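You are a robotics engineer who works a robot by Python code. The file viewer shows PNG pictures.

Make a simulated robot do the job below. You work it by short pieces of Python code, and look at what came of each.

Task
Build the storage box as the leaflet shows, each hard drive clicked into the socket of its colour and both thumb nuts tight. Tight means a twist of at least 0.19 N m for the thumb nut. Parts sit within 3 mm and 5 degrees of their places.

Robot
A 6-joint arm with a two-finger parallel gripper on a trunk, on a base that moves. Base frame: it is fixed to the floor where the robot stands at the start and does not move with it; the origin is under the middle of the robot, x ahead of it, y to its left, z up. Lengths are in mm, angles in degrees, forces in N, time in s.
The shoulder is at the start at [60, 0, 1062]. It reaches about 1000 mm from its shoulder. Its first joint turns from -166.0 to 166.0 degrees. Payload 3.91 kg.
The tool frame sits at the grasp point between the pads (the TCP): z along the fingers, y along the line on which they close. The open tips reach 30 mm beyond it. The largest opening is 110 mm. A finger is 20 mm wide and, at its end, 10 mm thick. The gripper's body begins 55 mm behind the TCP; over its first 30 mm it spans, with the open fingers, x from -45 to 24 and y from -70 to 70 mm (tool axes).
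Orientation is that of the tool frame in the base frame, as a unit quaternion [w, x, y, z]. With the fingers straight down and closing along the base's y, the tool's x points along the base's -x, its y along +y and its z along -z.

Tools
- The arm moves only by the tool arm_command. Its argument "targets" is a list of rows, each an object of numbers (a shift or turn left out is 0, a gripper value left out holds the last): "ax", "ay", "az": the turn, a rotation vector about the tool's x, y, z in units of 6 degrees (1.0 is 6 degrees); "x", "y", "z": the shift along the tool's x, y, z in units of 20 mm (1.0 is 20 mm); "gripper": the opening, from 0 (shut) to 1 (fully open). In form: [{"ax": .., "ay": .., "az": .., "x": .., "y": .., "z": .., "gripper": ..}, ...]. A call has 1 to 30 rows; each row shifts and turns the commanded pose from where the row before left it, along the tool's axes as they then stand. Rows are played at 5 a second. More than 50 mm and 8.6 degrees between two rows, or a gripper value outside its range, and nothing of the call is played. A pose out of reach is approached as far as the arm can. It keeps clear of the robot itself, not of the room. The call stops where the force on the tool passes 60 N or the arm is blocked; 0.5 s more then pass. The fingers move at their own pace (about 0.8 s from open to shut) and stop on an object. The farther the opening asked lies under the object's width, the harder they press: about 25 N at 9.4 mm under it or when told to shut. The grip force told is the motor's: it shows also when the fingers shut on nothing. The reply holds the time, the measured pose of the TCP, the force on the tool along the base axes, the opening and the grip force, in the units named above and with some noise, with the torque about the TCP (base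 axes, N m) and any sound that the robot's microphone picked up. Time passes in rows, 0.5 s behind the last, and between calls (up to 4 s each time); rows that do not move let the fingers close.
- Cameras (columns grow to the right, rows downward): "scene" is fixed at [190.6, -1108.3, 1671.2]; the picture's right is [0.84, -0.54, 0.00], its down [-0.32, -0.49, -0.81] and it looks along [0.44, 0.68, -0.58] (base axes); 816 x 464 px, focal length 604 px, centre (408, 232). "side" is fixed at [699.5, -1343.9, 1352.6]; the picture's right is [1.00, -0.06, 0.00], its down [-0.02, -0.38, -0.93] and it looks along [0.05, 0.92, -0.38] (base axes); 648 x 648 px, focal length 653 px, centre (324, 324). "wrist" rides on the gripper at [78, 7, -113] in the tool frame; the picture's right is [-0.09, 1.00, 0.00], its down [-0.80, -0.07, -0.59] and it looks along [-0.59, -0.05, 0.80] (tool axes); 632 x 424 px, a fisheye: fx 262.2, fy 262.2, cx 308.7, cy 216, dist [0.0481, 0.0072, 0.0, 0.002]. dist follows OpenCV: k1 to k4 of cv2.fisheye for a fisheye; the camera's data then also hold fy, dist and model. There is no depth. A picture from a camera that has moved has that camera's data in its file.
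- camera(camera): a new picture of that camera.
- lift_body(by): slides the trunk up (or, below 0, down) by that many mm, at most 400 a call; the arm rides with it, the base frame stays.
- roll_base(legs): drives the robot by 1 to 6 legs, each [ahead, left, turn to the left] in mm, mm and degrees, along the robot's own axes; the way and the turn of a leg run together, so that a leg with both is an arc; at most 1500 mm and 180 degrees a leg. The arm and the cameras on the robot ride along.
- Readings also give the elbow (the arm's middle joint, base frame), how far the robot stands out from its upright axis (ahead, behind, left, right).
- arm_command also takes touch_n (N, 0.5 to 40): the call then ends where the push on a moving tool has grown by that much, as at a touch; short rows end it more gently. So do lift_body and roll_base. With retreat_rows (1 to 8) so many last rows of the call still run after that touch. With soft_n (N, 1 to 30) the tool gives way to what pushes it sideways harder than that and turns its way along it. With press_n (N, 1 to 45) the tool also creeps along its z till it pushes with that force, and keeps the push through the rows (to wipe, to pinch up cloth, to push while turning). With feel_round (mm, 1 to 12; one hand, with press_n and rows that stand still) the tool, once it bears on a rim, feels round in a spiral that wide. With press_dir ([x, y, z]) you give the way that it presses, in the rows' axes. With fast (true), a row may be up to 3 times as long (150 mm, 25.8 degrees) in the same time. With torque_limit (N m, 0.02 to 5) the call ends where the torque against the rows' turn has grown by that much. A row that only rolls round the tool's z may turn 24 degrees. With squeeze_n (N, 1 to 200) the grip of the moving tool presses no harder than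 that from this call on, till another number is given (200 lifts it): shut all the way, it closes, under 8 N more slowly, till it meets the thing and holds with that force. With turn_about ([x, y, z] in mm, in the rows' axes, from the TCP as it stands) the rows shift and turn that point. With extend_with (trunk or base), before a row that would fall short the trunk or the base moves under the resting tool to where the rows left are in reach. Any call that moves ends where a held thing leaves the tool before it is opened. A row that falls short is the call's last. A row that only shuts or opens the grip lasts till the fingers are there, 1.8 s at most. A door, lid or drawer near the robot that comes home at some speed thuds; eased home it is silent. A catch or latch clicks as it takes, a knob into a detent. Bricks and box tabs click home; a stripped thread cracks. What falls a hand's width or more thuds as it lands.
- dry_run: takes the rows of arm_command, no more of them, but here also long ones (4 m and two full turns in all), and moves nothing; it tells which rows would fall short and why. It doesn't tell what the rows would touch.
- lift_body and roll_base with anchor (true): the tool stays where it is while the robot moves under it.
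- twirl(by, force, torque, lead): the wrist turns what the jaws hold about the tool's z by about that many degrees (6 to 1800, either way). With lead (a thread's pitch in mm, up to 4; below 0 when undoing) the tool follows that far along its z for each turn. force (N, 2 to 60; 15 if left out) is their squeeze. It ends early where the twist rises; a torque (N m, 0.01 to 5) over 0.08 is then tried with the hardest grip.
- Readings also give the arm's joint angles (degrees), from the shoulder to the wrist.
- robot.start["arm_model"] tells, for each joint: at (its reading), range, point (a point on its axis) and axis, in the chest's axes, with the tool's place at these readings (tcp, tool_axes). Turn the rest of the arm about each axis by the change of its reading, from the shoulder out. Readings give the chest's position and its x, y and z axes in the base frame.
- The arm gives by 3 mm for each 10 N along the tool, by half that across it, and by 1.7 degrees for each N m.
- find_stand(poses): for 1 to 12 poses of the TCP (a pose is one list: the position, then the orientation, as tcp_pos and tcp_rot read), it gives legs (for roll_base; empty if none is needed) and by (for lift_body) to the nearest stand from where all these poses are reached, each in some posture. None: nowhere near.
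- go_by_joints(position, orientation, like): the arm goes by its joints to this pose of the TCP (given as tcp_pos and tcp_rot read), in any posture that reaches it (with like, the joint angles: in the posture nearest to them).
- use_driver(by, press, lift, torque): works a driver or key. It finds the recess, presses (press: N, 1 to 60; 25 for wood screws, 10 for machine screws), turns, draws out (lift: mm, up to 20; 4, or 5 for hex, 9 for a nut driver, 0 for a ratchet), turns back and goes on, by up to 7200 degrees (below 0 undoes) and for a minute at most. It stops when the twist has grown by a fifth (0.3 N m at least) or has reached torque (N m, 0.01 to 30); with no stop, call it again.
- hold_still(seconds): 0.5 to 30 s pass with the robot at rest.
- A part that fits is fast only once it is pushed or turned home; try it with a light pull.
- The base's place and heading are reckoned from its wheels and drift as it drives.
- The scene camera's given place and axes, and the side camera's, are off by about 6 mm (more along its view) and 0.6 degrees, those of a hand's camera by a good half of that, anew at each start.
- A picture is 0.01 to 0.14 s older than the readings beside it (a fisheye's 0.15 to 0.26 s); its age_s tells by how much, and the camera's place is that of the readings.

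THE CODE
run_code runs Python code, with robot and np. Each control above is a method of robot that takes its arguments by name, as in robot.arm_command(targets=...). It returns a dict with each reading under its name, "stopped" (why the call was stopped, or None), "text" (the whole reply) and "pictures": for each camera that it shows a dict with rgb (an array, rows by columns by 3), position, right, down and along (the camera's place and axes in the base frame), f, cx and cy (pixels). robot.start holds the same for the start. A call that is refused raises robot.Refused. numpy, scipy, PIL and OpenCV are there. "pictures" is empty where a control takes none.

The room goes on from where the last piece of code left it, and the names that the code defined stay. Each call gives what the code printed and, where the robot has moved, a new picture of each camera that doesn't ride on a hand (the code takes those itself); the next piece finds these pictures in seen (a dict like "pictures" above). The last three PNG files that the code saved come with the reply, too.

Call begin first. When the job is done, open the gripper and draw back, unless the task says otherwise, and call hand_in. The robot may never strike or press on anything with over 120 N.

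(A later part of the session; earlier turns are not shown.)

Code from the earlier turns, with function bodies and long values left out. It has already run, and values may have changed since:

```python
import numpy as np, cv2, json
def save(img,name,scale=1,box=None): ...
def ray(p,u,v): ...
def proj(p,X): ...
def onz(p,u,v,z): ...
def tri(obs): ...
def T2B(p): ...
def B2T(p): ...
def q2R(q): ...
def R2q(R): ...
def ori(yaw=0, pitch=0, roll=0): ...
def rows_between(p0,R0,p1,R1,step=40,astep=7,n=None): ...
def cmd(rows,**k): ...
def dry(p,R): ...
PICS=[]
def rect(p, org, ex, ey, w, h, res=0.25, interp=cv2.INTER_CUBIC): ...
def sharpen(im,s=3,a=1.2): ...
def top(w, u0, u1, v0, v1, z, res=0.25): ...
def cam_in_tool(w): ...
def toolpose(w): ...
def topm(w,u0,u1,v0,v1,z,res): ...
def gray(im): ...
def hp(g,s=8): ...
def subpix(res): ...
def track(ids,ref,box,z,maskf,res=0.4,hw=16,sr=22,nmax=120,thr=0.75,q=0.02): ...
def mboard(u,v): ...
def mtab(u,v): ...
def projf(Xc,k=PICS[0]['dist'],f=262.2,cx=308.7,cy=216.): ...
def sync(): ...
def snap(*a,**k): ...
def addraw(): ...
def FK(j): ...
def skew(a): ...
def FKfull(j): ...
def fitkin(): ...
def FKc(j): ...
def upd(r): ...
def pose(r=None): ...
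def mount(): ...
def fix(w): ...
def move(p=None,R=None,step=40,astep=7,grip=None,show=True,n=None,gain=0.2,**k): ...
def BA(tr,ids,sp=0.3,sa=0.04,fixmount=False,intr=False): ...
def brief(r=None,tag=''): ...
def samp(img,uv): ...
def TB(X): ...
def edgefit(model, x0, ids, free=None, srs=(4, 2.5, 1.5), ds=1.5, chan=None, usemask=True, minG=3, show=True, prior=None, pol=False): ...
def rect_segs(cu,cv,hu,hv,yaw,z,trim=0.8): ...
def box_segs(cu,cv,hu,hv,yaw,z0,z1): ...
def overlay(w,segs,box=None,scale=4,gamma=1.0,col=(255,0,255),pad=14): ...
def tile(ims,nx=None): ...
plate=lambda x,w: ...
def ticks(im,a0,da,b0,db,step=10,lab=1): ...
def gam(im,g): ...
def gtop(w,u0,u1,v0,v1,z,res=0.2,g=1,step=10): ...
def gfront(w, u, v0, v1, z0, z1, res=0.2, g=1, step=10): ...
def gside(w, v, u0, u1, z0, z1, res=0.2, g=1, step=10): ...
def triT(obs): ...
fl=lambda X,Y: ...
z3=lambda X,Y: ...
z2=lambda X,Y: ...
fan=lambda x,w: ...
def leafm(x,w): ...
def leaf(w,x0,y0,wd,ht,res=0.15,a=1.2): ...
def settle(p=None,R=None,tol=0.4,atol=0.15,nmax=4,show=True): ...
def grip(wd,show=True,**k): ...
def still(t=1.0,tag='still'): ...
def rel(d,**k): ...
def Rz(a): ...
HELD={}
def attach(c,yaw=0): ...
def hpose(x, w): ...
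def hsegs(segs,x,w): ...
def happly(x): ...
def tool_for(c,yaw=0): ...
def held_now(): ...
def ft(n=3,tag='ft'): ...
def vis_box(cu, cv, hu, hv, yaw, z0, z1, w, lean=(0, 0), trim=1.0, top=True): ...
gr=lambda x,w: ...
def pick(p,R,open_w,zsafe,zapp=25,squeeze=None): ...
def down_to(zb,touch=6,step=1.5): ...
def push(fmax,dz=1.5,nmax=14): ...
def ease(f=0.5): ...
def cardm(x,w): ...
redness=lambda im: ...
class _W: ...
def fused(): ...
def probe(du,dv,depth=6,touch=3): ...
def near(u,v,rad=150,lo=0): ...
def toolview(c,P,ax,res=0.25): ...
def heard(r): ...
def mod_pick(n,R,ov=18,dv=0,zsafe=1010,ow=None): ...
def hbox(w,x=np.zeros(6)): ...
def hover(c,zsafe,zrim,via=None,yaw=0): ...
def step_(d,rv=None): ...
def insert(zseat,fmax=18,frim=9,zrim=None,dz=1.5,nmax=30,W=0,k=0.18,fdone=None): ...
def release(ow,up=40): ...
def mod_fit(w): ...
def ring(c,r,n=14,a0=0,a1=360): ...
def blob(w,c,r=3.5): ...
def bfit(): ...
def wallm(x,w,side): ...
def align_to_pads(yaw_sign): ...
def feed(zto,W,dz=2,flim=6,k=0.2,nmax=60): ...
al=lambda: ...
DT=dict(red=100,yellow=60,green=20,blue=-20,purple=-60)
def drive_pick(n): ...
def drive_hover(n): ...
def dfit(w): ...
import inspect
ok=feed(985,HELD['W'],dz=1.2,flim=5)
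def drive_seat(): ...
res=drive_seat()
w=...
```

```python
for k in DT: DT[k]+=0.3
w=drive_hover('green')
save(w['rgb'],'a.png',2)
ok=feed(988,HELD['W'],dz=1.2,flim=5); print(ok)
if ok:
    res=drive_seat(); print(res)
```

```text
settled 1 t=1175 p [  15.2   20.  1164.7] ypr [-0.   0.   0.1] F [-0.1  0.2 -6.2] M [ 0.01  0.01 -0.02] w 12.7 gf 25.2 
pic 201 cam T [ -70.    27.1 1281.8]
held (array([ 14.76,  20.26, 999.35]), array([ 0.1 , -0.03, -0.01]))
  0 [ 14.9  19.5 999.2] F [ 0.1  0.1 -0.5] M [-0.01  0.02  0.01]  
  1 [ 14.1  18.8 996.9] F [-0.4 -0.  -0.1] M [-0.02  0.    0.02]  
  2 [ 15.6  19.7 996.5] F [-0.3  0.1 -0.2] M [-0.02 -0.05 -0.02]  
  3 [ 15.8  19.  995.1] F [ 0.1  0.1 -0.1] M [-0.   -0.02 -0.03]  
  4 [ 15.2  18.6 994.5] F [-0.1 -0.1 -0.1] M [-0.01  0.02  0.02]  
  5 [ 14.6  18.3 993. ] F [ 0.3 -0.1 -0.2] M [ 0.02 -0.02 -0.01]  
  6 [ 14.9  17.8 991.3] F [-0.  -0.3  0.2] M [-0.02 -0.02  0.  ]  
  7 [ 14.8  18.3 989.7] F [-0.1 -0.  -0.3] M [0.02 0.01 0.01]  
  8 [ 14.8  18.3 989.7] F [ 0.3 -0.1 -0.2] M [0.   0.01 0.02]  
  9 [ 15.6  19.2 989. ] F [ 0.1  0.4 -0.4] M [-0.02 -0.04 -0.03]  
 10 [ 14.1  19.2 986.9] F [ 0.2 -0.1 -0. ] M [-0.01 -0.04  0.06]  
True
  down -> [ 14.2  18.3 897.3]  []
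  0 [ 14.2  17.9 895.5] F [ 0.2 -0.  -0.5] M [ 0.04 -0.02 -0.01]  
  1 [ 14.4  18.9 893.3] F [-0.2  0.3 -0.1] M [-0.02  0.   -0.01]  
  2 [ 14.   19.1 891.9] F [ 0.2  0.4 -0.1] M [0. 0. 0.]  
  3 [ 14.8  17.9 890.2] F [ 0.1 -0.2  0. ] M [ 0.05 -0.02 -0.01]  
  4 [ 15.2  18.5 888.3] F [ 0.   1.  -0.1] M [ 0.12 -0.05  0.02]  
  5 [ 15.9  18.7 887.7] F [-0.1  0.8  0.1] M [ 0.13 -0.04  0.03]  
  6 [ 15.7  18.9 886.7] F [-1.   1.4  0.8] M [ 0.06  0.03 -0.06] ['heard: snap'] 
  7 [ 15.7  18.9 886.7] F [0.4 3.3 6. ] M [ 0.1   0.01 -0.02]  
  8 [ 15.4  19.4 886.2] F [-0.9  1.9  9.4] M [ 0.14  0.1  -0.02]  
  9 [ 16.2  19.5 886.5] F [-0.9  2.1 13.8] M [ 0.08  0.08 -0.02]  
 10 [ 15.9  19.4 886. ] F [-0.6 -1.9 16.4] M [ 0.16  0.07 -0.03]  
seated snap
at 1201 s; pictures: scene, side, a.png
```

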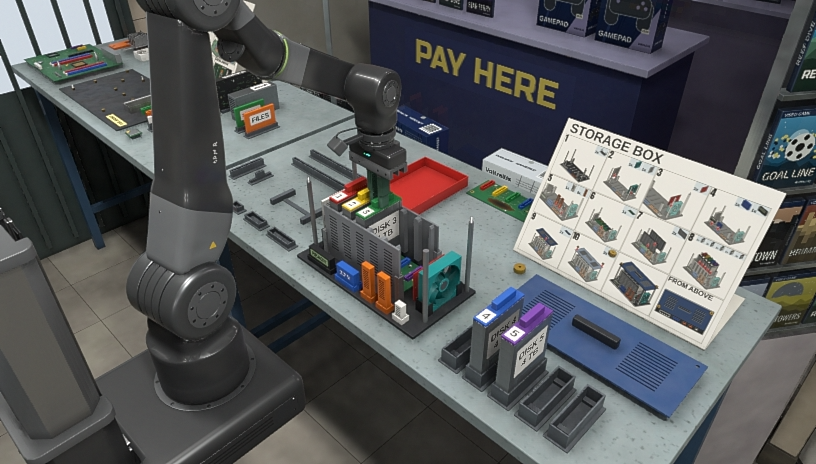

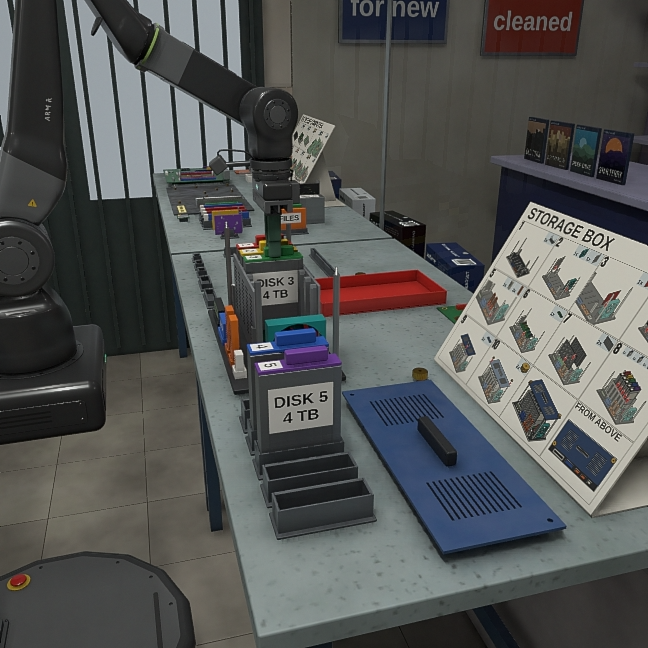

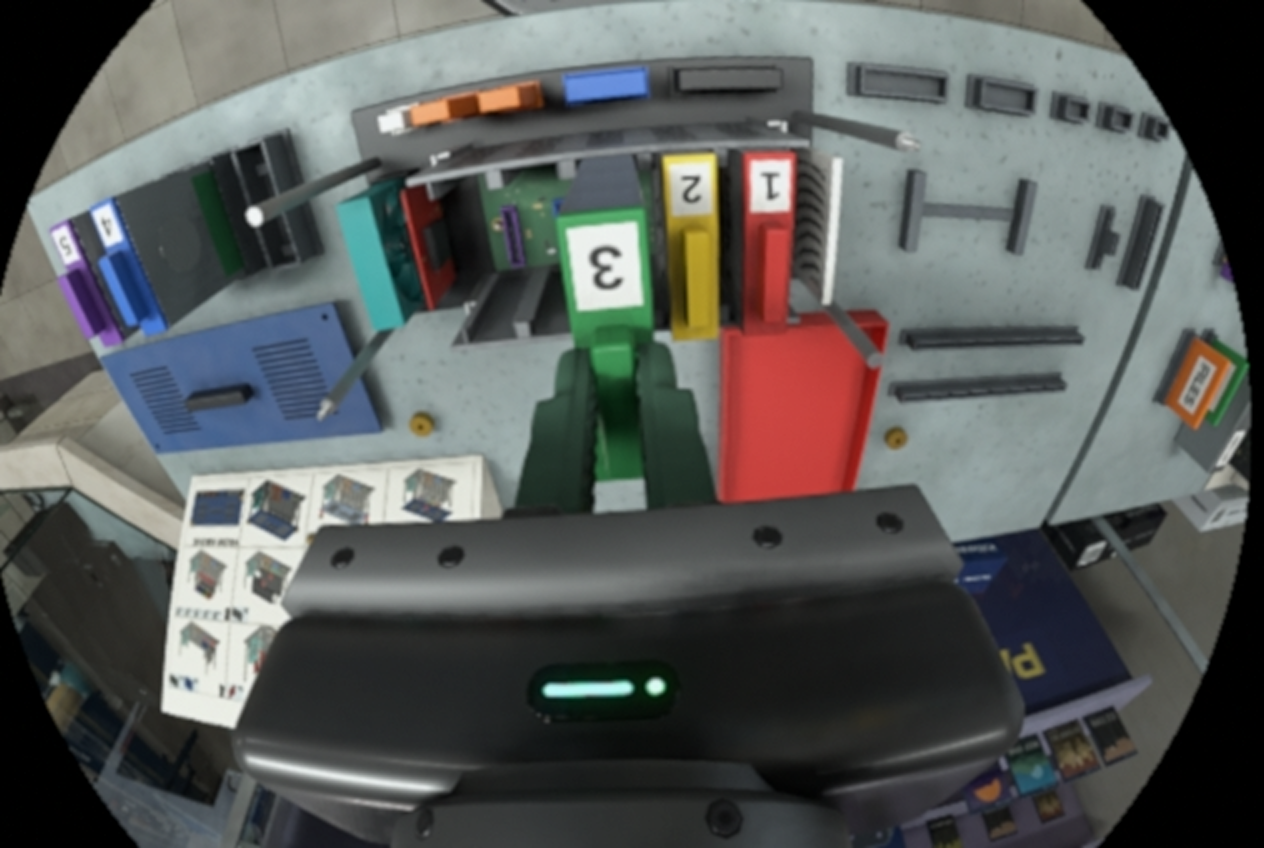

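```python
release(26,up=60)
w=drive_pick('blue'); print(HELD); x=dfit(w); save(w['rgb'],'a.png',1.5)
if w is not None and abs(x[0])<2 and abs(x[1])<2:
    w=drive_hover('blue'); save(w['rgb'],'b.png',1.5)
    ok=feed(988,HELD['W'],dz=1.2,flim=5); print(ok)
    if ok:
        res=drive_seat(); print(res)
```

```text
eased t=1202 p [  15.9   20.9 1051.2] ypr [ 0.1 -0.1 -0.3] F [-0.8 -2.2  1. ] M [ 0.14 -0.1   0.05] w 12.7 gf 25.1 
grip t=1204 p [  15.9   20.9 1051.9] ypr [ 0.1 -0.  -0.3] F [ 0.  -0.5 -1.2] M [-0.02  0.01 -0.03] w 25.7 gf 0.0 
settled 1 t=1215 p [ -34.5 -314.7 1036. ] ypr [-0.5  0.2 -0.1] F [ 0.6  0.3 -0.7] M [-0.01  0.03 -0.01] w 29.9 gf 0.0 
grip t=1217 p [ -33.3 -315.  1036.6] ypr [-0.4 -0.1 -0.4] F [0.1 0.3 0.4] M [0.07 0.01 0.09] w 12.9 gf 25.5 
still t=1217 p [ -33.3 -315.  1036.6] ypr [-0.4 -0.1 -0.4] F [ 0.8  0.3 -0.1] M [-0.   -0.02  0.05] w 12.9 gf 24.3 
pic 203 cam T [-118.2 -306.2 1153.8]
still t=1221 p [ -34.  -314.5 1041.8] ypr [-0.5 -0.1 -0.4] F [ 0.2  0.1 -6. ] M [ 0.08 -0.04 -0.01] w 12.9 gf 24.7 
still t=1227 p [ -34.4 -313.8 1176.5] ypr [-0.5 -0.1 -0.5] F [-0.1  0.2 -5.7] M [ 0.01  0.03 -0.01] w 12.9 gf 24.8 
pic 204 cam T [-119.3 -304.6 1293.6]
{'c': array([  1.84,   0.  , 165.58]), 'R': array([[-1.,  0.,  0.],
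       [ 0.,  1., -0.],
       [-0., -0., -1.]]), 'dim': (50.7, 13, 133), 'F0': array([0., 0., 0.]), 'W': np.float64(5.7)}
fit [ 1.23 -0.29  0.    0.39  0.25  0.  ] n 365 med 0.12
settled 2 t=1238 p [  17.1  -19.8 1164.6] ypr [ 0.3 -0.2  0.2] F [ 0.7 -0.6 -6.5] M [-0.01 -0.01 -0.03] w 12.9 gf 24.6 
pic 205 cam T [ -67.7  -13.2 1282. ]
held (array([ 14.85, -19.25, 999.06]), array([0.18, 0.06, 0.27]))
  0 [ 14.8 -19.4 998.9] F [ 0.   0.2 -0.4] M [0.02 0.03 0.01]  
  1 [ 15.4 -19.1 997.9] F [-0.3  0.1 -0.4] M [ 0.02  0.02 -0.01]  
  2 [ 14.9 -19.1 996.2] F [-0.2  0.  -0.3] M [-0.02 -0.04 -0.02]  
  3 [ 14.9 -19.1 996.2] F [-0.2 -0.  -0.4] M [-0.01 -0.02 -0.03]  
  4 [ 15.1 -19.8 994.7] F [ 0.  -0.3 -0.5] M [0.   0.02 0.01]  
  5 [ 14.1 -19.8 993.4] F [-0.2  0.1 -0.1] M [-0.03 -0.    0.  ]  
  6 [ 14.8 -20.  992.1] F [-0.3 -0.3 -0.2] M [ 0.01 -0.02  0.02]  
  7 [ 14.6 -19.3 991.1] F [ 0.2  0.5 -0.1] M [-0.02  0.01 -0.01]  
  8 [ 15.  -20.  990.1] F [-0.1  0.2 -0.5] M [-0.02  0.   -0.02]  
  9 [ 14.9 -19.6 988.6] F [-0.  -0.1 -0.4] M [-0.03  0.02  0.04]  
 10 [ 14.5 -19.3 987. ] F [-0.1 -0.1 -0.4] M [-0.02 -0.04  0.02]  
True
  down -> [ 14.2 -19.5 897. ]  []
  0 [ 14.3 -19.4 895.7] F [ 0.1 -0.5 -0.6] M [ 0.   -0.04  0.01]  
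  1 [ 14.6 -19.3 894. ] F [ 0.2 -0.3 -0.3] M [ 0.03 -0.04  0.  ]  
  2 [ 14.3 -18.8 894. ] F [ 0.1  0.1 -0.2] M [-0.02  0.02  0.02]  
  3 [ 14.7 -19.4 891.4] F [-0.1 -0.2 -0.1] M [-0.03 -0.03  0.01]  
  4 [ 13.9 -19.  889. ] F [ 0.1 -0.2 -0.1] M [ 0.02  0.04 -0.01]  
  5 [ 15.2 -18.8 888.5] F [0.  0.  0.2] M [ 0.03 -0.04  0.02]  
  6 [ 15.1 -18.7 887. ] F [-0.1 -0.3  0.2] M [-0.03 -0.03  0.  ]  
  7 [ 14.9 -19.7 886.3] F [-1.3  0.9  0.8] M [-0.01  0.28 -0.01] ['heard: snap'] 
  8 [ 14.1 -19.8 885.8] F [-3.1  0.7  3.5] M [-0.03  0.07  0.01]  
  9 [ 14.6 -19.7 885.8] F [-1.4  2.1  8.9] M [-0.07  0.06 -0.02]  
 10 [ 14.6 -19.7 885.8] F [-0.1  1.  13.6] M [0.   0.16 0.01]  
 11 [ 14.7 -20.2 885.8] F [ 0.2  0.5 16. ] M [0.   0.2  0.04]  
seated snap
at 1266 s; pictures: scene, side, a.png, b.png
```

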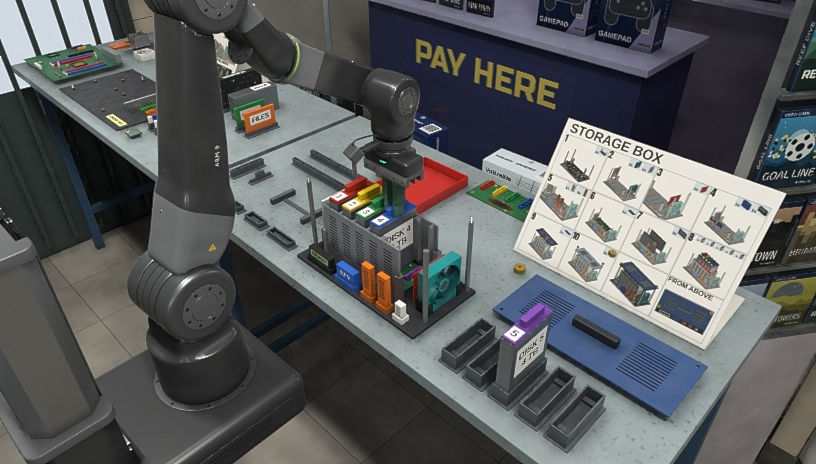

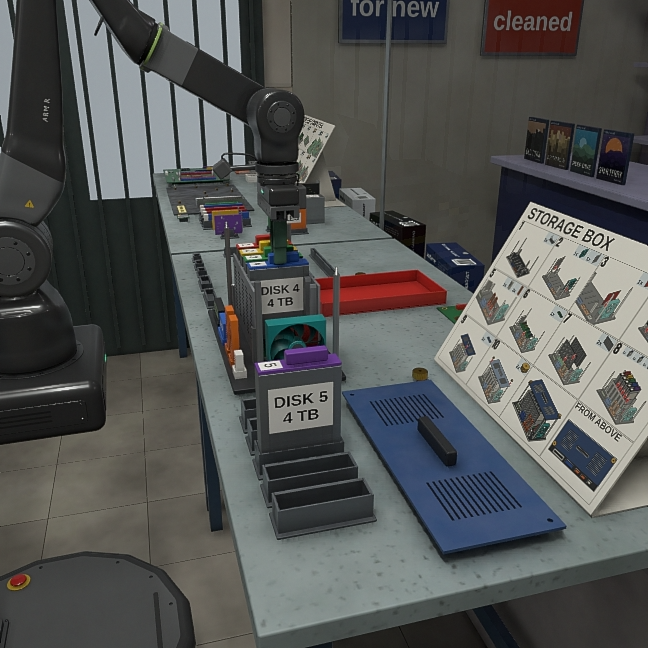

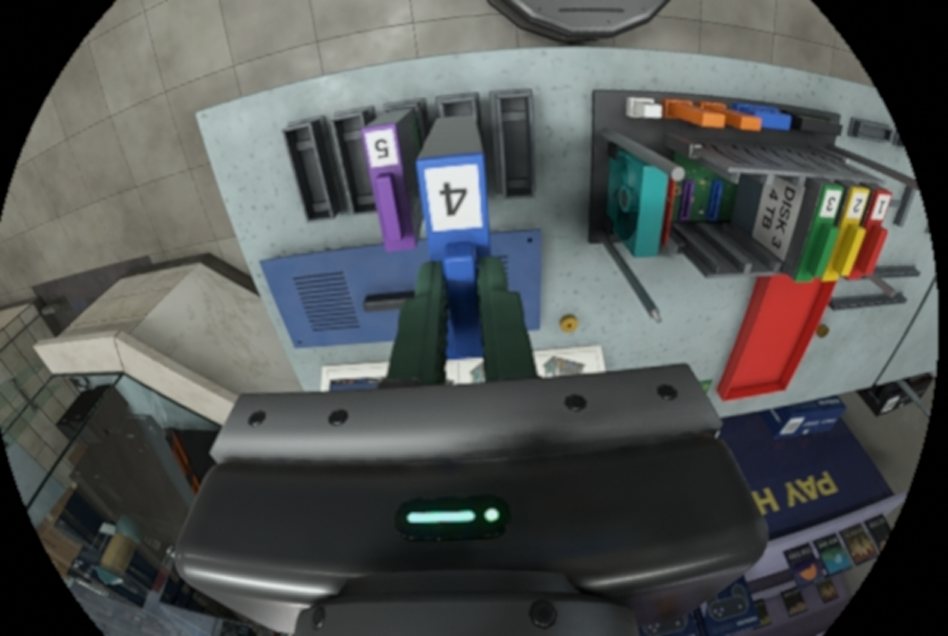

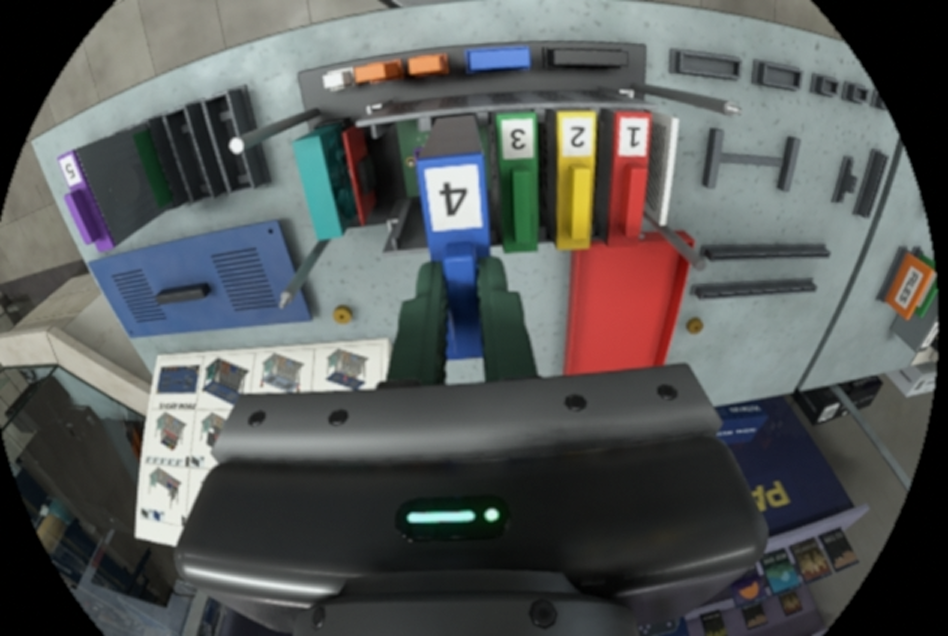

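```python
release(26,up=60)
w=drive_pick('purple'); print(HELD); x=dfit(w); save(w['rgb'],'a.png',1.5)
if w is not None and abs(x[0])<2 and abs(x[1])<2:
    w=drive_hover('purple'); save(w['rgb'],'b.png',1.5)
    ok=feed(988,HELD['W'],dz=1.2,flim=5); print(ok)
    if ok:
        res=drive_seat(); print(res)
```

```text
eased t=1267 p [  16.4  -20.2 1051.4] ypr [ 0.2 -0.2  0.1] F [0.9 0.2 0.8] M [-0.08  0.03 -0.07] w 12.9 gf 24.6 
grip t=1269 p [  16.1  -20.3 1052.1] ypr [ 0.2 -0.2  0.1] F [ 0.8 -0.1 -1.1] M [-0.04  0.01 -0.04] w 26.0 gf 0.0 
!! off by [-4.3  0.1 -3.8] [-0.2  0.1 -0.3]
settled 1 t=1280 p [ -33.5 -369.3 1035.6] ypr [-0.  0. -0.] F [-0.   0.4  0.8] M [ 0.    0.   -0.03] w 30.0 gf 0.1 
grip t=1282 p [ -33.4 -369.8 1036.3] ypr [ 0.  -0.  -0.1] F [-0.2  0.2  0.2] M [-0.05 -0.01 -0.01] w 12.9 gf 25.2 
still t=1282 p [ -33.4 -369.8 1036.3] ypr [ 0.  -0.  -0.1] F [-0.2  0.3  0.5] M [-0.03 -0.01 -0.01] w 12.9 gf 25.2 
pic 207 cam T [-118.5 -362.3 1153.4]
still t=1286 p [ -33.4 -369.4 1044.3] ypr [ 0.1  0.  -0. ] F [-0.   0.2 -6.1] M [0.01 0.02 0.02] w 12.9 gf 24.8 
still t=1292 p [ -34.1 -368.9 1177.3] ypr [ 0.  0. -0.] F [-0.  -0.1 -6. ] M [ 0.03 -0.01  0.02] w 12.9 gf 25.0 
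pic 208 cam T [-119.2 -361.5 1294.4]
{'c': array([  1.87,   0.  , 165.25]), 'R': array([[-1., -0.,  0.],
       [-0.,  1., -0.],
       [-0., -0., -1.]]), 'dim': (50.7, 13, 133), 'F0': array([0., 0., 0.]), 'W': np.float64(6.05)}
fit [ 0.36 -0.23  0.    0.23  0.01  0.  ] n 358 med 0.13
settled 2 t=1303 p [  16.5  -59.4 1164.9] ypr [ 0.1 -0.  -0. ] F [ 0.  -0.8 -5.4] M [ 0.01 -0.03  0.01] w 12.9 gf 25.1 
pic 209 cam T [ -68.5  -52.2 1282.1]
held (array([ 14.57, -59.44, 999.6 ]), array([-0.  , -0.  ,  0.11]))
  0 [ 13.9 -60.1 998.2] F [ 0.3 -0.2  0.6] M [ 0.03 -0.01 -0.01]  
  1 [ 14.5 -60.  996.9] F [ 0.1 -0.2  0.4] M [-0.01 -0.04 -0.02]  
  2 [ 14.9 -60.3 995.8] F [-0.2 -0.2  0.7] M [ 0.02 -0.    0.03]  
  3 [ 14.4 -59.5 994.7] F [0.1 0.  0.4] M [-0.02 -0.02 -0.02]  
  4 [ 14.2 -59.5 993.8] F [ 0.1  0.1 -0. ] M [-0.02 -0.01  0.01]  
  5 [ 13.9 -60.3 991.3] F [ 0.3 -0.2 -0. ] M [-0.   -0.02 -0.01]  
  6 [ 14.7 -59.4 991.6] F [0.2 0.3 0.3] M [ 0.01 -0.01 -0.03]  
  7 [ 14.7 -59.4 991.6] F [-0.1 -0.  -0. ] M [ 0.    0.01 -0.02]  
  8 [ 13.9 -59.4 989.3] F [ 0.1 -0.3  0. ] M [0.03 0.   0.  ]  
  9 [ 13.6 -59.4 988.7] F [0.1 0.2 0.4] M [ 0.01 -0.01  0.05]  
 10 [ 14.2 -60.8 986. ] F [ 0.3 -0.2  0.1] M [ 0.03 -0.02 -0.01]  
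True
  down -> [ 14.5 -60.9 896.8]  []
  0 [ 13.9 -61.  894.1] F [0.1 0.3 0. ] M [-0.02  0.02  0.  ]  
  1 [ 13.9 -60.5 893.1] F [-0.1 -0.1  0.5] M [0.01 0.02 0.01]  
  2 [ 14.7 -61.1 891.5] F [0.3 0.3 0.8] M [ 0.1  -0.07  0.04]  
  3 [ 14.8 -61.2 889.9] F [0.3 0.7 0.3] M [ 0.06 -0.06  0.01]  
  4 [ 15.3 -61.1 889. ] F [-0.2 -0.1  0.2] M [-0.04  0.01  0.05]  
  5 [ 15.1 -61.  886.1] F [-0.1  0.2  0.1] M [0.01 0.02 0.02]  
  6 [ 15.  -60.2 885.7] F [1.3 2.2 2.3] M [ 0.08 -0.08  0.01] ['heard: snap'] 
  7 [ 14.6 -60.2 885.2] F [1.5 0.9 7.1] M [ 0.04  0.01 -0.07]  
  8 [ 15.5 -60.2 885.5] F [ 2.   0.3 10.2] M [ 0.08  0.1  -0.02]  
  9 [ 15.2 -60.2 885. ] F [ 0.4  2.1 13. ] M [0.07 0.03 0.05]  
 10 [ 15.2 -59.7 885. ] F [ 0.3 -0.6 18. ] M [ 0.04 -0.06 -0.01]  
seated snap
at 1330 s; pictures: scene, side, a.png, b.png
```

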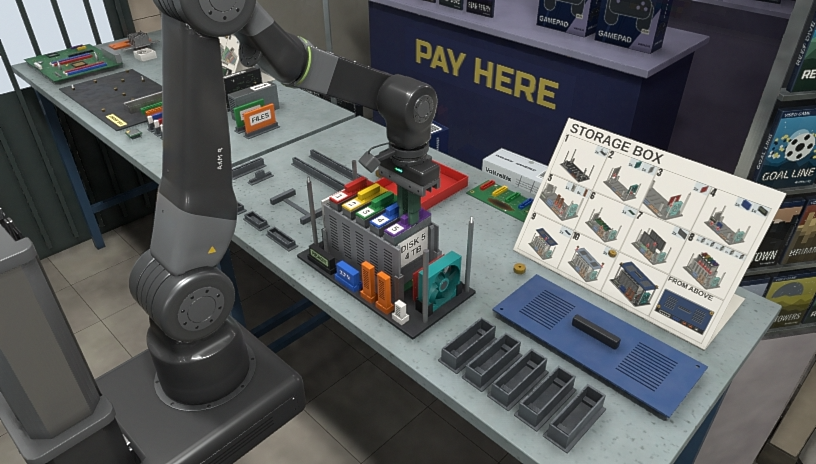

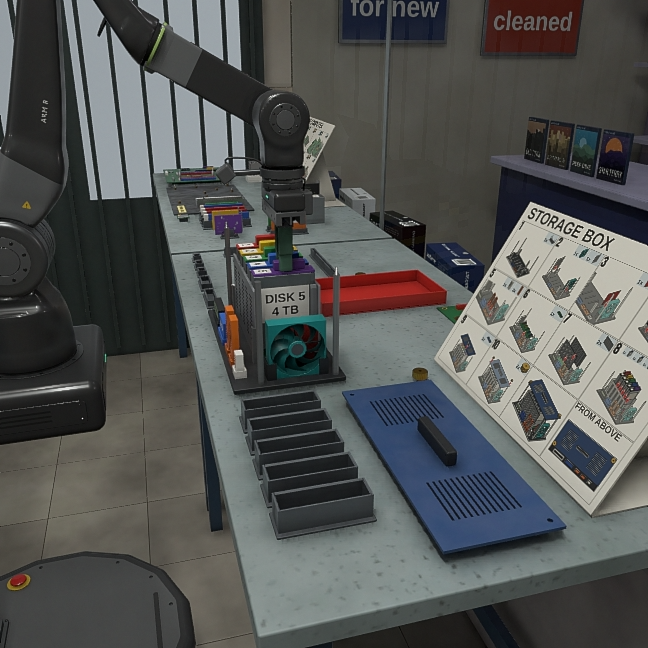

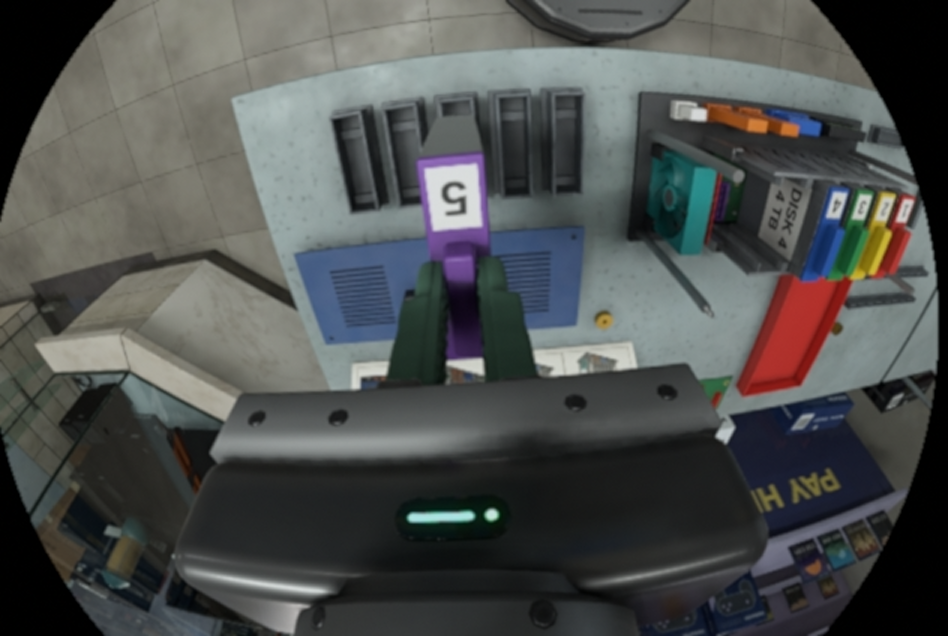

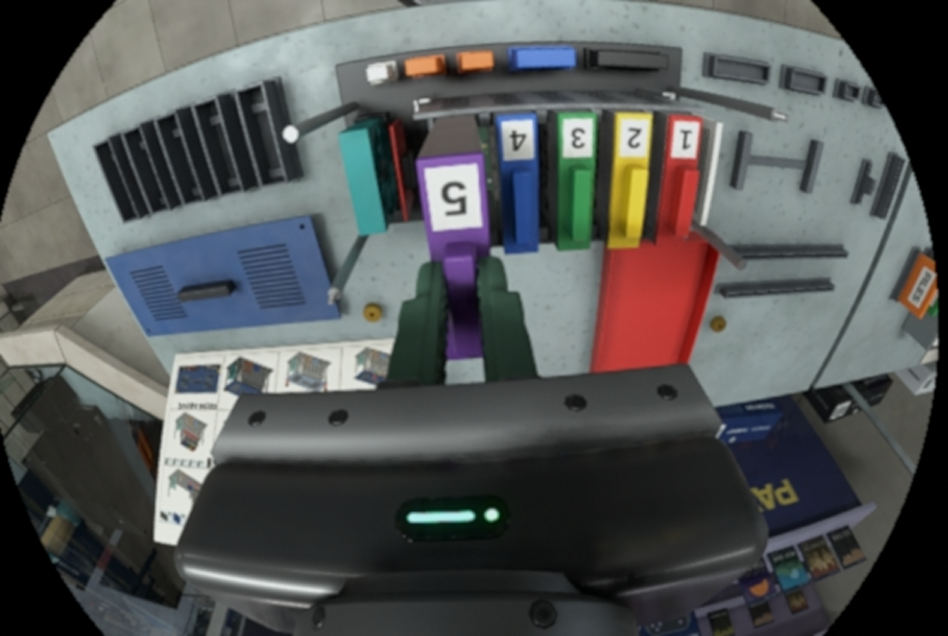

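```python
release(26,up=60)
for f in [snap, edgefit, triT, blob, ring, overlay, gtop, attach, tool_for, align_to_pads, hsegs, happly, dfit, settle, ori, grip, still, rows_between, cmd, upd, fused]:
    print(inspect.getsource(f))
```

```text
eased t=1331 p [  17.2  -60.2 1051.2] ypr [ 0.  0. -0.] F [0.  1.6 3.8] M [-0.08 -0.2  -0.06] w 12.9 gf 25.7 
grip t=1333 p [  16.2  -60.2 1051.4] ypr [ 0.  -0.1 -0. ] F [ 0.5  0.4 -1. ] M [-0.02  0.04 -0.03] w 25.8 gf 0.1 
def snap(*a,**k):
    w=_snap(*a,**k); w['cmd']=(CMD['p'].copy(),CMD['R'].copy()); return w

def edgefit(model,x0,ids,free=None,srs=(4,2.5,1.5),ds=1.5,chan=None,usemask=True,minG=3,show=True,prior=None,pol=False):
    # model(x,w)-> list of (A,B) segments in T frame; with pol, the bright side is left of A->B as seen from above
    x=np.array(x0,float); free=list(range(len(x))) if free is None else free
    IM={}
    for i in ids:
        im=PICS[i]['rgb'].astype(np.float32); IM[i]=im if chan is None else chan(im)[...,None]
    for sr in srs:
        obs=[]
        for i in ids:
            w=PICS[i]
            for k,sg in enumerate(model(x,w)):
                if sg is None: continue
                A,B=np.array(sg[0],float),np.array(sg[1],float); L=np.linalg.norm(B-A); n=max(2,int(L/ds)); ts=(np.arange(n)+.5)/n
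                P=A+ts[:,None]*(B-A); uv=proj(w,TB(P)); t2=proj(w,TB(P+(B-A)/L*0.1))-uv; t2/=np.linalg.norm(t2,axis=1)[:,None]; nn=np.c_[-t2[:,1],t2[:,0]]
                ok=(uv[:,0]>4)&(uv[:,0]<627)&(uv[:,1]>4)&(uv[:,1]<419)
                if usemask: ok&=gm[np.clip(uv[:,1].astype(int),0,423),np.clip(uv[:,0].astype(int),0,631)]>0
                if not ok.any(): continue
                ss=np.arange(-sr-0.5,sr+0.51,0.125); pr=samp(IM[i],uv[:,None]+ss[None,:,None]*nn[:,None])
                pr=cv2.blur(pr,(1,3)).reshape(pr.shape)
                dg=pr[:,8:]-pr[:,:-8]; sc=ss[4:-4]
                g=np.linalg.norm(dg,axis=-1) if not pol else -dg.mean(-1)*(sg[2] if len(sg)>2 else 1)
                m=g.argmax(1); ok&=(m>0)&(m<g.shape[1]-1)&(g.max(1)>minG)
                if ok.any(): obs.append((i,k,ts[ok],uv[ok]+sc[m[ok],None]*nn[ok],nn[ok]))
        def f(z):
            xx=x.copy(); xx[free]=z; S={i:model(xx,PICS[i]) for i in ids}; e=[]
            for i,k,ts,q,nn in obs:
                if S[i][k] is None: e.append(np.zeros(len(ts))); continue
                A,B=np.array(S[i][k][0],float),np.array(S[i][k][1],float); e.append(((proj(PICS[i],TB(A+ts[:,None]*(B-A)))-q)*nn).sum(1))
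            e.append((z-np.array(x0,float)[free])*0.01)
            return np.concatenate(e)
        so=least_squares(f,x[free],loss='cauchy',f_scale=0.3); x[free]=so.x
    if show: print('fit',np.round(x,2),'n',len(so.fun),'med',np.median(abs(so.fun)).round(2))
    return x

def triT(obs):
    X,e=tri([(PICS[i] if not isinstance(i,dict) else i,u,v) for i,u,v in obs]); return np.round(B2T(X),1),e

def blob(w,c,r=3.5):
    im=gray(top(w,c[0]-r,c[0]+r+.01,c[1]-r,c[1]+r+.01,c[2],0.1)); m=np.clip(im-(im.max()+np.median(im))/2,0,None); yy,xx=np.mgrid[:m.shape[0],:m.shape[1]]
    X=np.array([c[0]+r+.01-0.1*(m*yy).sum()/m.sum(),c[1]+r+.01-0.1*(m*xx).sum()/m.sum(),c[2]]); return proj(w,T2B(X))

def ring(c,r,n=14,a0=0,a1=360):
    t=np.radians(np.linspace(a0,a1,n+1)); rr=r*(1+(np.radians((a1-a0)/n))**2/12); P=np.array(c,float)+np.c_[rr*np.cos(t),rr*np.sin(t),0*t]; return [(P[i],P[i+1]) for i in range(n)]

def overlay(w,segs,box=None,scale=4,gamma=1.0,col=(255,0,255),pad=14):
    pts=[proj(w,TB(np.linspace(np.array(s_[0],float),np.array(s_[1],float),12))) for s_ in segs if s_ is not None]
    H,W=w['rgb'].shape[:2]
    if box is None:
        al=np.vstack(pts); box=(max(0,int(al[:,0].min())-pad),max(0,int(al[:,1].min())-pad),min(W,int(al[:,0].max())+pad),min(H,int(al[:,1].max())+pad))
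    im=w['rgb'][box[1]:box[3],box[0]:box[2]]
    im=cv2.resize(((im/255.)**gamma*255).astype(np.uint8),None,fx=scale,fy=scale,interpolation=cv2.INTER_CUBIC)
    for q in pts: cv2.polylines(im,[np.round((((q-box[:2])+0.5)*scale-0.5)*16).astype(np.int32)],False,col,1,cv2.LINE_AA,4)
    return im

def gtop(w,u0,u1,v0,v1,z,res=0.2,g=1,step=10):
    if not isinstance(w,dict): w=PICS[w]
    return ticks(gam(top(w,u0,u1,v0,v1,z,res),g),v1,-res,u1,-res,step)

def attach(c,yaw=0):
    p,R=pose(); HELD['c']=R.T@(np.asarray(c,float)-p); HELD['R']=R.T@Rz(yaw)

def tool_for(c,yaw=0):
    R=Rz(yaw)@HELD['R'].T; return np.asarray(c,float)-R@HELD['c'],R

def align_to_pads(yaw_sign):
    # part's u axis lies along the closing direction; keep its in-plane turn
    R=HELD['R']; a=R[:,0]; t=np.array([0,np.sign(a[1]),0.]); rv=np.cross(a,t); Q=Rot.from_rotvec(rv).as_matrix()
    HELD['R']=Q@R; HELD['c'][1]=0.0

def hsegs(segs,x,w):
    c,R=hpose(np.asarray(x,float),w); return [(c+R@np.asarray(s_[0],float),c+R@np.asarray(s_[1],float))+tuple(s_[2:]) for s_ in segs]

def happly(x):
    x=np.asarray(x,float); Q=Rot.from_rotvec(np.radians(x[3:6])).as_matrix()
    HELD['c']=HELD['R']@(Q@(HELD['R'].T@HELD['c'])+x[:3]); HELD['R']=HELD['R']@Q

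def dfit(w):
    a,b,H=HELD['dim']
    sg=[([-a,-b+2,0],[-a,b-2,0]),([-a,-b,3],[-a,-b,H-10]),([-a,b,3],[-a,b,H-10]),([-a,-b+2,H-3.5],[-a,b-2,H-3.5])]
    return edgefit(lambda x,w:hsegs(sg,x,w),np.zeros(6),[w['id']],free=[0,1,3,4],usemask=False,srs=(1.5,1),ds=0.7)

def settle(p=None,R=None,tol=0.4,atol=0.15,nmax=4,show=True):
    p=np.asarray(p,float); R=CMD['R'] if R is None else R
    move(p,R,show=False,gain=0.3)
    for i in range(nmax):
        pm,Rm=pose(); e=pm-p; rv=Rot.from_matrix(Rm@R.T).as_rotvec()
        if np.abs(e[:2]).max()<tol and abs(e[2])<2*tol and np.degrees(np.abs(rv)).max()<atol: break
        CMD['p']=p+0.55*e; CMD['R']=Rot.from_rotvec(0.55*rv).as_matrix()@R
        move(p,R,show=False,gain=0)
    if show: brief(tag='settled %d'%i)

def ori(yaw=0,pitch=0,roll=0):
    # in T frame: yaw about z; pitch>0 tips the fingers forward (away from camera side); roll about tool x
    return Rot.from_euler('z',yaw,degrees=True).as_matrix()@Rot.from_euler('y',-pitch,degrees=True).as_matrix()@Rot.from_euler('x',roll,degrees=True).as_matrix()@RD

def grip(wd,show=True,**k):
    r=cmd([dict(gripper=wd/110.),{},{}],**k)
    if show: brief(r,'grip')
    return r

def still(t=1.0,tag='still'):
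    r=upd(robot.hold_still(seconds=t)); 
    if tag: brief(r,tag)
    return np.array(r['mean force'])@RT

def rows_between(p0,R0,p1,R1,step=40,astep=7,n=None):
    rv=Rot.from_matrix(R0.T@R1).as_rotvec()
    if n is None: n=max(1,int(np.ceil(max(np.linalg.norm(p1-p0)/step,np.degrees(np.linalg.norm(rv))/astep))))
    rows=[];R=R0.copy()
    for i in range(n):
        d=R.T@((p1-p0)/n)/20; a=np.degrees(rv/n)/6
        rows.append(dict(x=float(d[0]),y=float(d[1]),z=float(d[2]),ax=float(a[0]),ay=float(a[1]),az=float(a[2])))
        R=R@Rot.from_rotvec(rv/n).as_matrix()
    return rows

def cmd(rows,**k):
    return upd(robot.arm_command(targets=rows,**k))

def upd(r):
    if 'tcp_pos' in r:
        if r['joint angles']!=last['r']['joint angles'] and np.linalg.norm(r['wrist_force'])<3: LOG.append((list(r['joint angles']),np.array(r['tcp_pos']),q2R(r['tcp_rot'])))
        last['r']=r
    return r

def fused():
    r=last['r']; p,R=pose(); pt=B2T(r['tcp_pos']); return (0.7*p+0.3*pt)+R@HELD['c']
at 1336 s; pictures: scene, side
```

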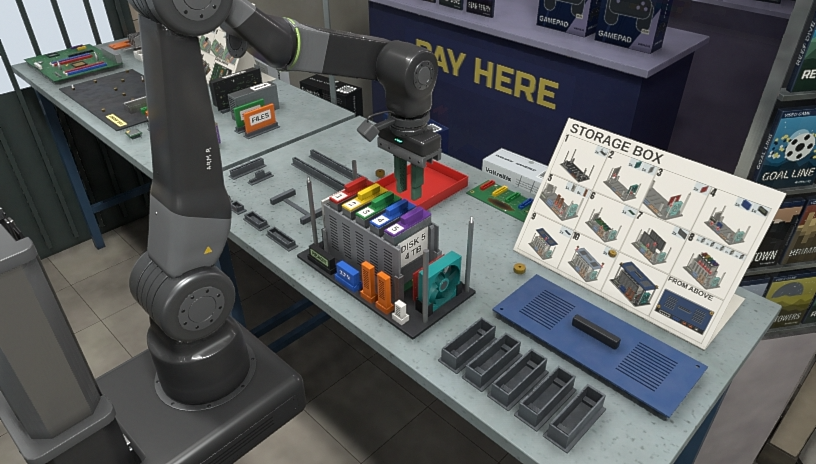

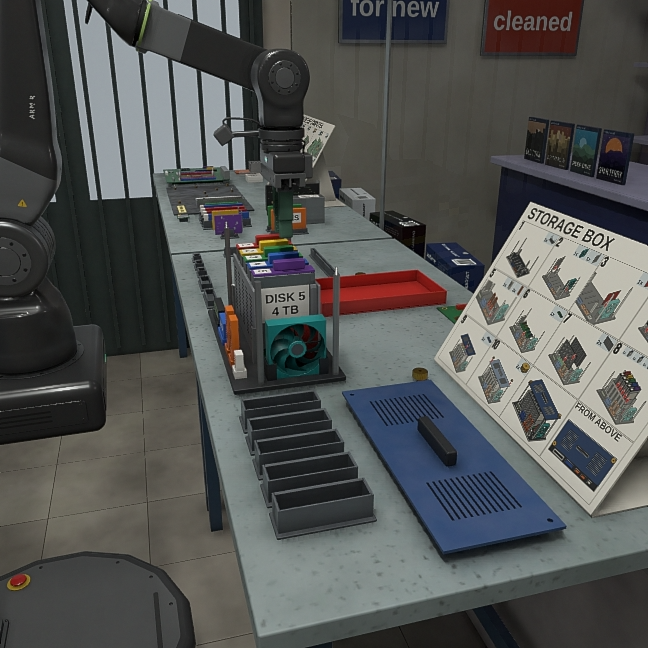

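```python
move([16,-60,1110],ori(0),grip=70,show=False)
SID={'RR':[],'FL':[]}
def shoot(p,R,lst,n=3):
    move(p,R,show=False); still(0.5,tag=None); w=snap(n=n); lst.append(w['id']); return w
for p,y in [([75,-160,1095],0),([140,-160,1095],0),([100,-110,1095],0),([75,-160,1095],60),([75,-160,1095],-60)]:
    shoot(p,ori(y),SID['RR'])
for p,y in [([-45,161,1095],0),([30,161,1095],0),([-10,110,1095],0),([-45,161,1095],60),([-45,161,1095],-60)]:
    shoot(p,ori(y),SID['FL'])
ims=[]
for k,c in [('RR',(74.5,-160)),('FL',(-45,161.5))]:
    for i in SID[k]:
        w=PICS[i]; q=proj(w,T2B([c[0],c[1],1040])); box=(int(q[0])-22,int(q[1])-22,int(q[0])+22,int(q[1])+22)
        ims.append(overlay(w,[],box=box,scale=7))
save(np.vstack([np.hstack(ims[:5]),np.hstack(ims[5:])]),'a.png',1)
```

```text
pic 210 cam T [  -9.3 -153.6 1210.2]
pic 211 cam T [  55.5 -154.3 1209.5]
pic 212 cam T [  16.1 -102.8 1210.9]
pic 213 cam T [  25.  -231.  1211.2]
pic 214 cam T [  38.1  -82.5 1211. ]
pic 215 cam T [-130.3  167.7 1209.1]
pic 216 cam T [ -54.8  169.5 1210.3]
pic 217 cam T [ -96.7  118.7 1211.5]
pic 218 cam T [ -94.    91.2 1211.8]
pic 219 cam T [ -80.8  239.5 1212.3]
at 1369 s; pictures: scene, side, a.png
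```

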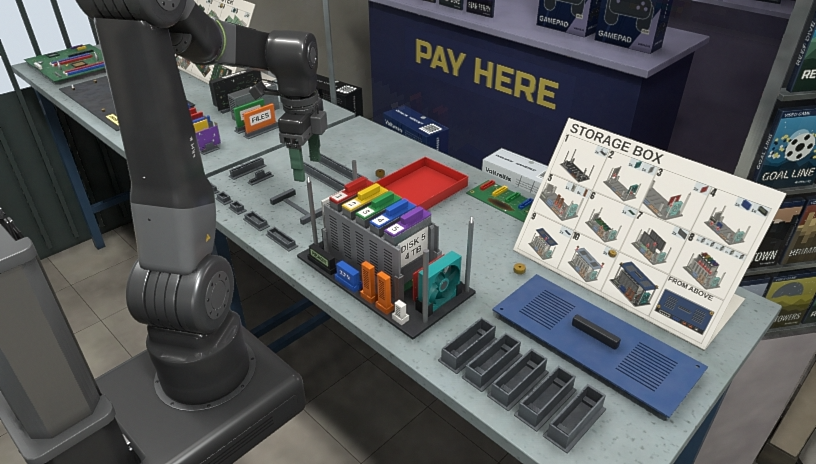

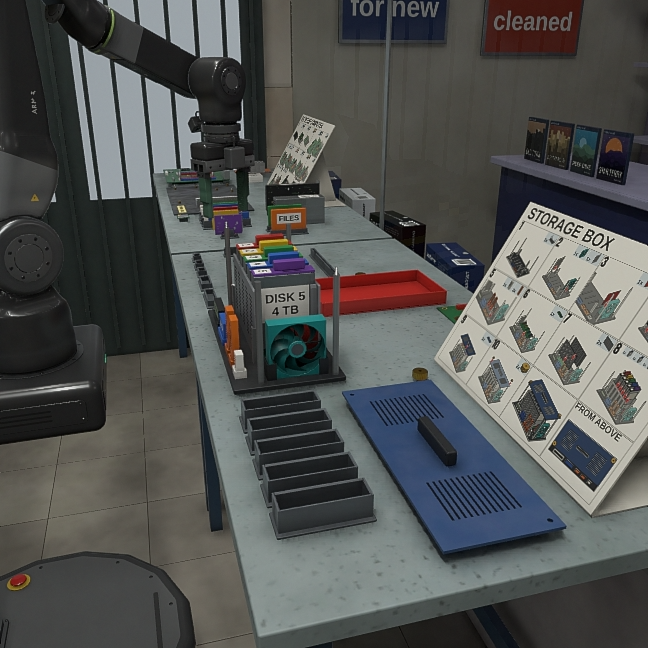

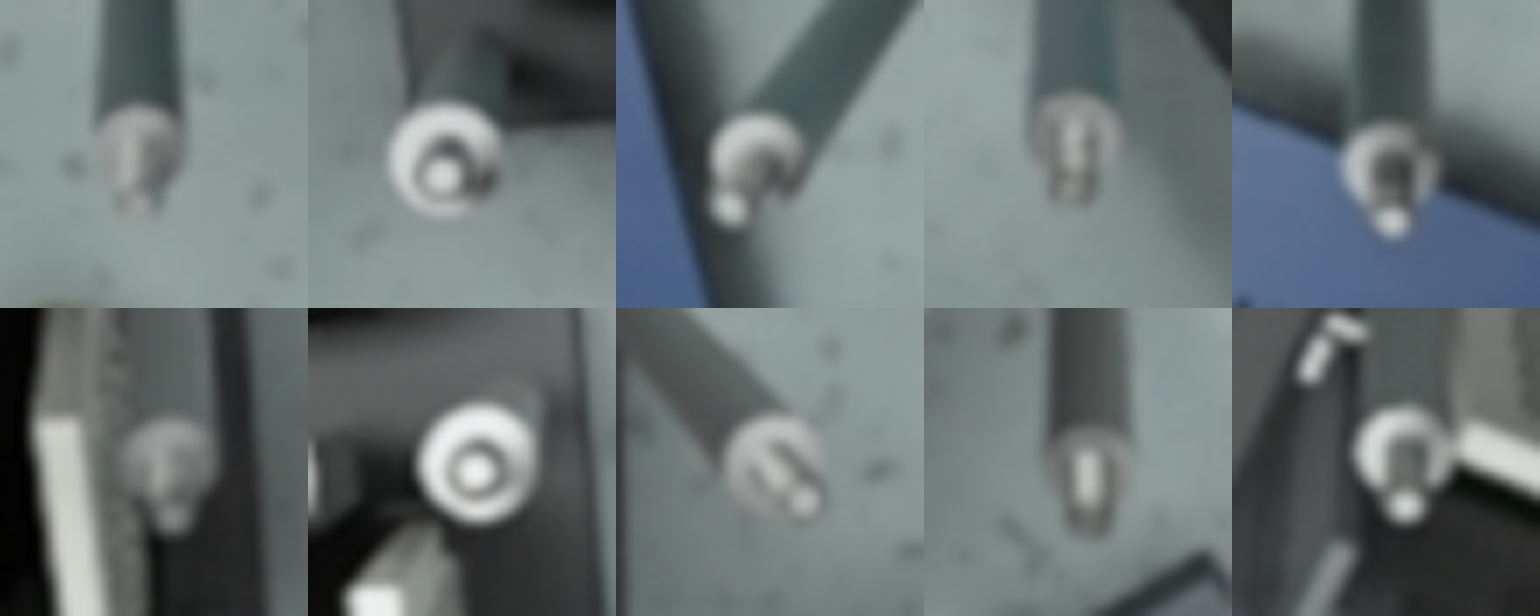

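```python
ims=[];STUD={}
tips={'RR':[(1,442-308,176),(2,731-616,207),(4,1392-1232,220)],'FL':[(1,475-308,470-308),(2,804-616,498-308),(4,1405-1232,505-308),(0,173,518-308)]}
for k,c in [('RR',(74.5,-160)),('FL',(-45,161.5))]:
    obs=[]
    for j,x,y in tips[k]:
        w=PICS[SID[k][j]]; q=proj(w,T2B([c[0],c[1],1040])); box=(int(q[0])-22,int(q[1])-22)
        obs.append((SID[k][j],box[0]+(x+.5)/7-.5,box[1]+(y+.5)/7-.5))
    X,e=triT(obs); print(k,'tip',X,e)
    x=edgefit(lambda x,w:ring(x[:3],x[3]),[X[0],X[1],1038.7,5.5],SID[k],usemask=False,srs=(1.5,1),ds=0.5)
    STUD[k]=(X,x)
    for i in SID[k]:
        edgefit(lambda x,w:ring(x[:3],x[3]),x,[i],free=[0,1],usemask=False,srs=(1.5,1),ds=0.5)
        w=PICS[i]; q=proj(w,T2B([c[0],c[1],1040])); box=(int(q[0])-22,int(q[1])-22,int(q[0])+22,int(q[1])+22)
        ims.append(overlay(w,ring(x[:3],x[3])+ring(X,1.8),box=box,scale=7))
save(np.vstack([np.hstack(ims[:5]),np.hstack(ims[5:])]),'a.png',1)
```

```text
RR tip [  74.7 -161.7 1050.3] [[0.3, 0.7], [0.4, -0.6], [-0.4, 0.5]]
fit [  74.59 -161.82 1037.86    5.1 ] n 214 med 0.28
fit [  74.   -162.39 1037.86    5.1 ] n 46 med 0.21
fit [  74.32 -161.89 1037.86    5.1 ] n 56 med 0.11
fit [  75.14 -162.44 1037.86    5.1 ] n 47 med 0.13
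fit [  74.92 -161.93 1037.86    5.1 ] n 45 med 0.15
fit [  74.82 -161.69 1037.86    5.1 ] n 50 med 0.1
FL tip [ -44.7  162.4 1049.4] [[0.2, 0.7], [0.5, 0.4], [-0.5, -0.0], [-0.4, -0.5]]
fit [ -44.57  162.48 1037.47    5.03] n 238 med 0.24
fit [ -44.5   162.62 1037.47    5.03] n 53 med 0.11
fit [ -44.98  162.16 1037.47    5.03] n 58 med 0.16
fit [ -44.68  162.23 1037.47    5.03] n 50 med 0.16
fit [ -44.5   162.48 1037.47    5.03] n 32 med 0.13
fit [ -44.51  162.58 1037.47    5.03] n 50 med 0.1
at 1369 s; pictures: a.png
```

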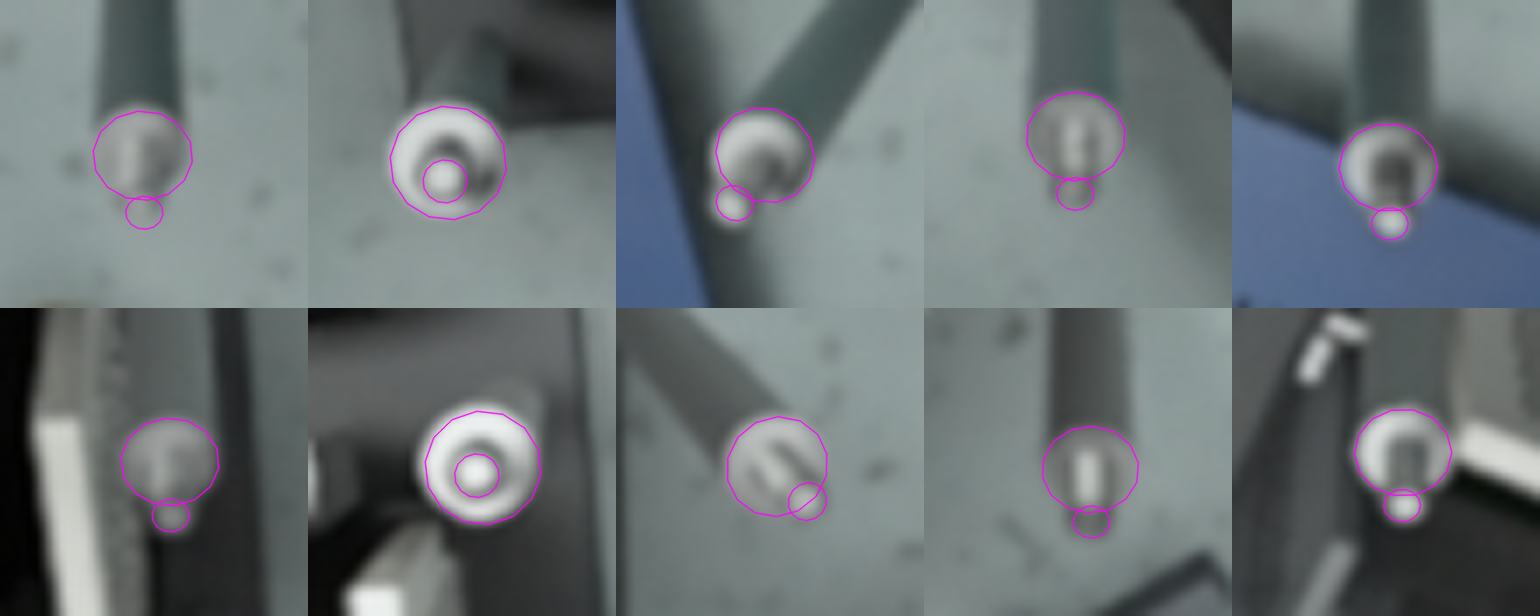

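```python
LID=[]
move([-45,161,1120],ori(0),show=False)
move([135,-260,1120],ori(0),show=False)
shoot([135,-255,990],ori(0),LID)
shoot([190,-240,990],ori(0),LID)
shoot([170,-415,1000],ori(0),LID)
shoot([160,-520,990],ori(0),LID)
shoot([110,-415,990],ori(0),LID)
save(PICS[LID[2]]['rgb'],'a.png',2)
save(gtop(LID[2],40,240,-610,-190,865,res=0.3),'b.png',1)
save(PICS[LID[1]]['rgb'],'c.png',2)
```

```text
pic 220 cam T [  47.5 -248.6 1108.3]
pic 221 cam T [ 104.  -232.1 1106.4]
pic 222 cam T [  83.7 -407.7 1116.5]
!! off by [-1.2  0.5 -5.1] [ 0.1 -0.1  0.1]
pic 223 cam T [  73.2 -512.3 1102.7]
pic 224 cam T [  24.4 -409.  1105.2]
at 1386 s; pictures: scene, side, a.png, b.png, c.png
```

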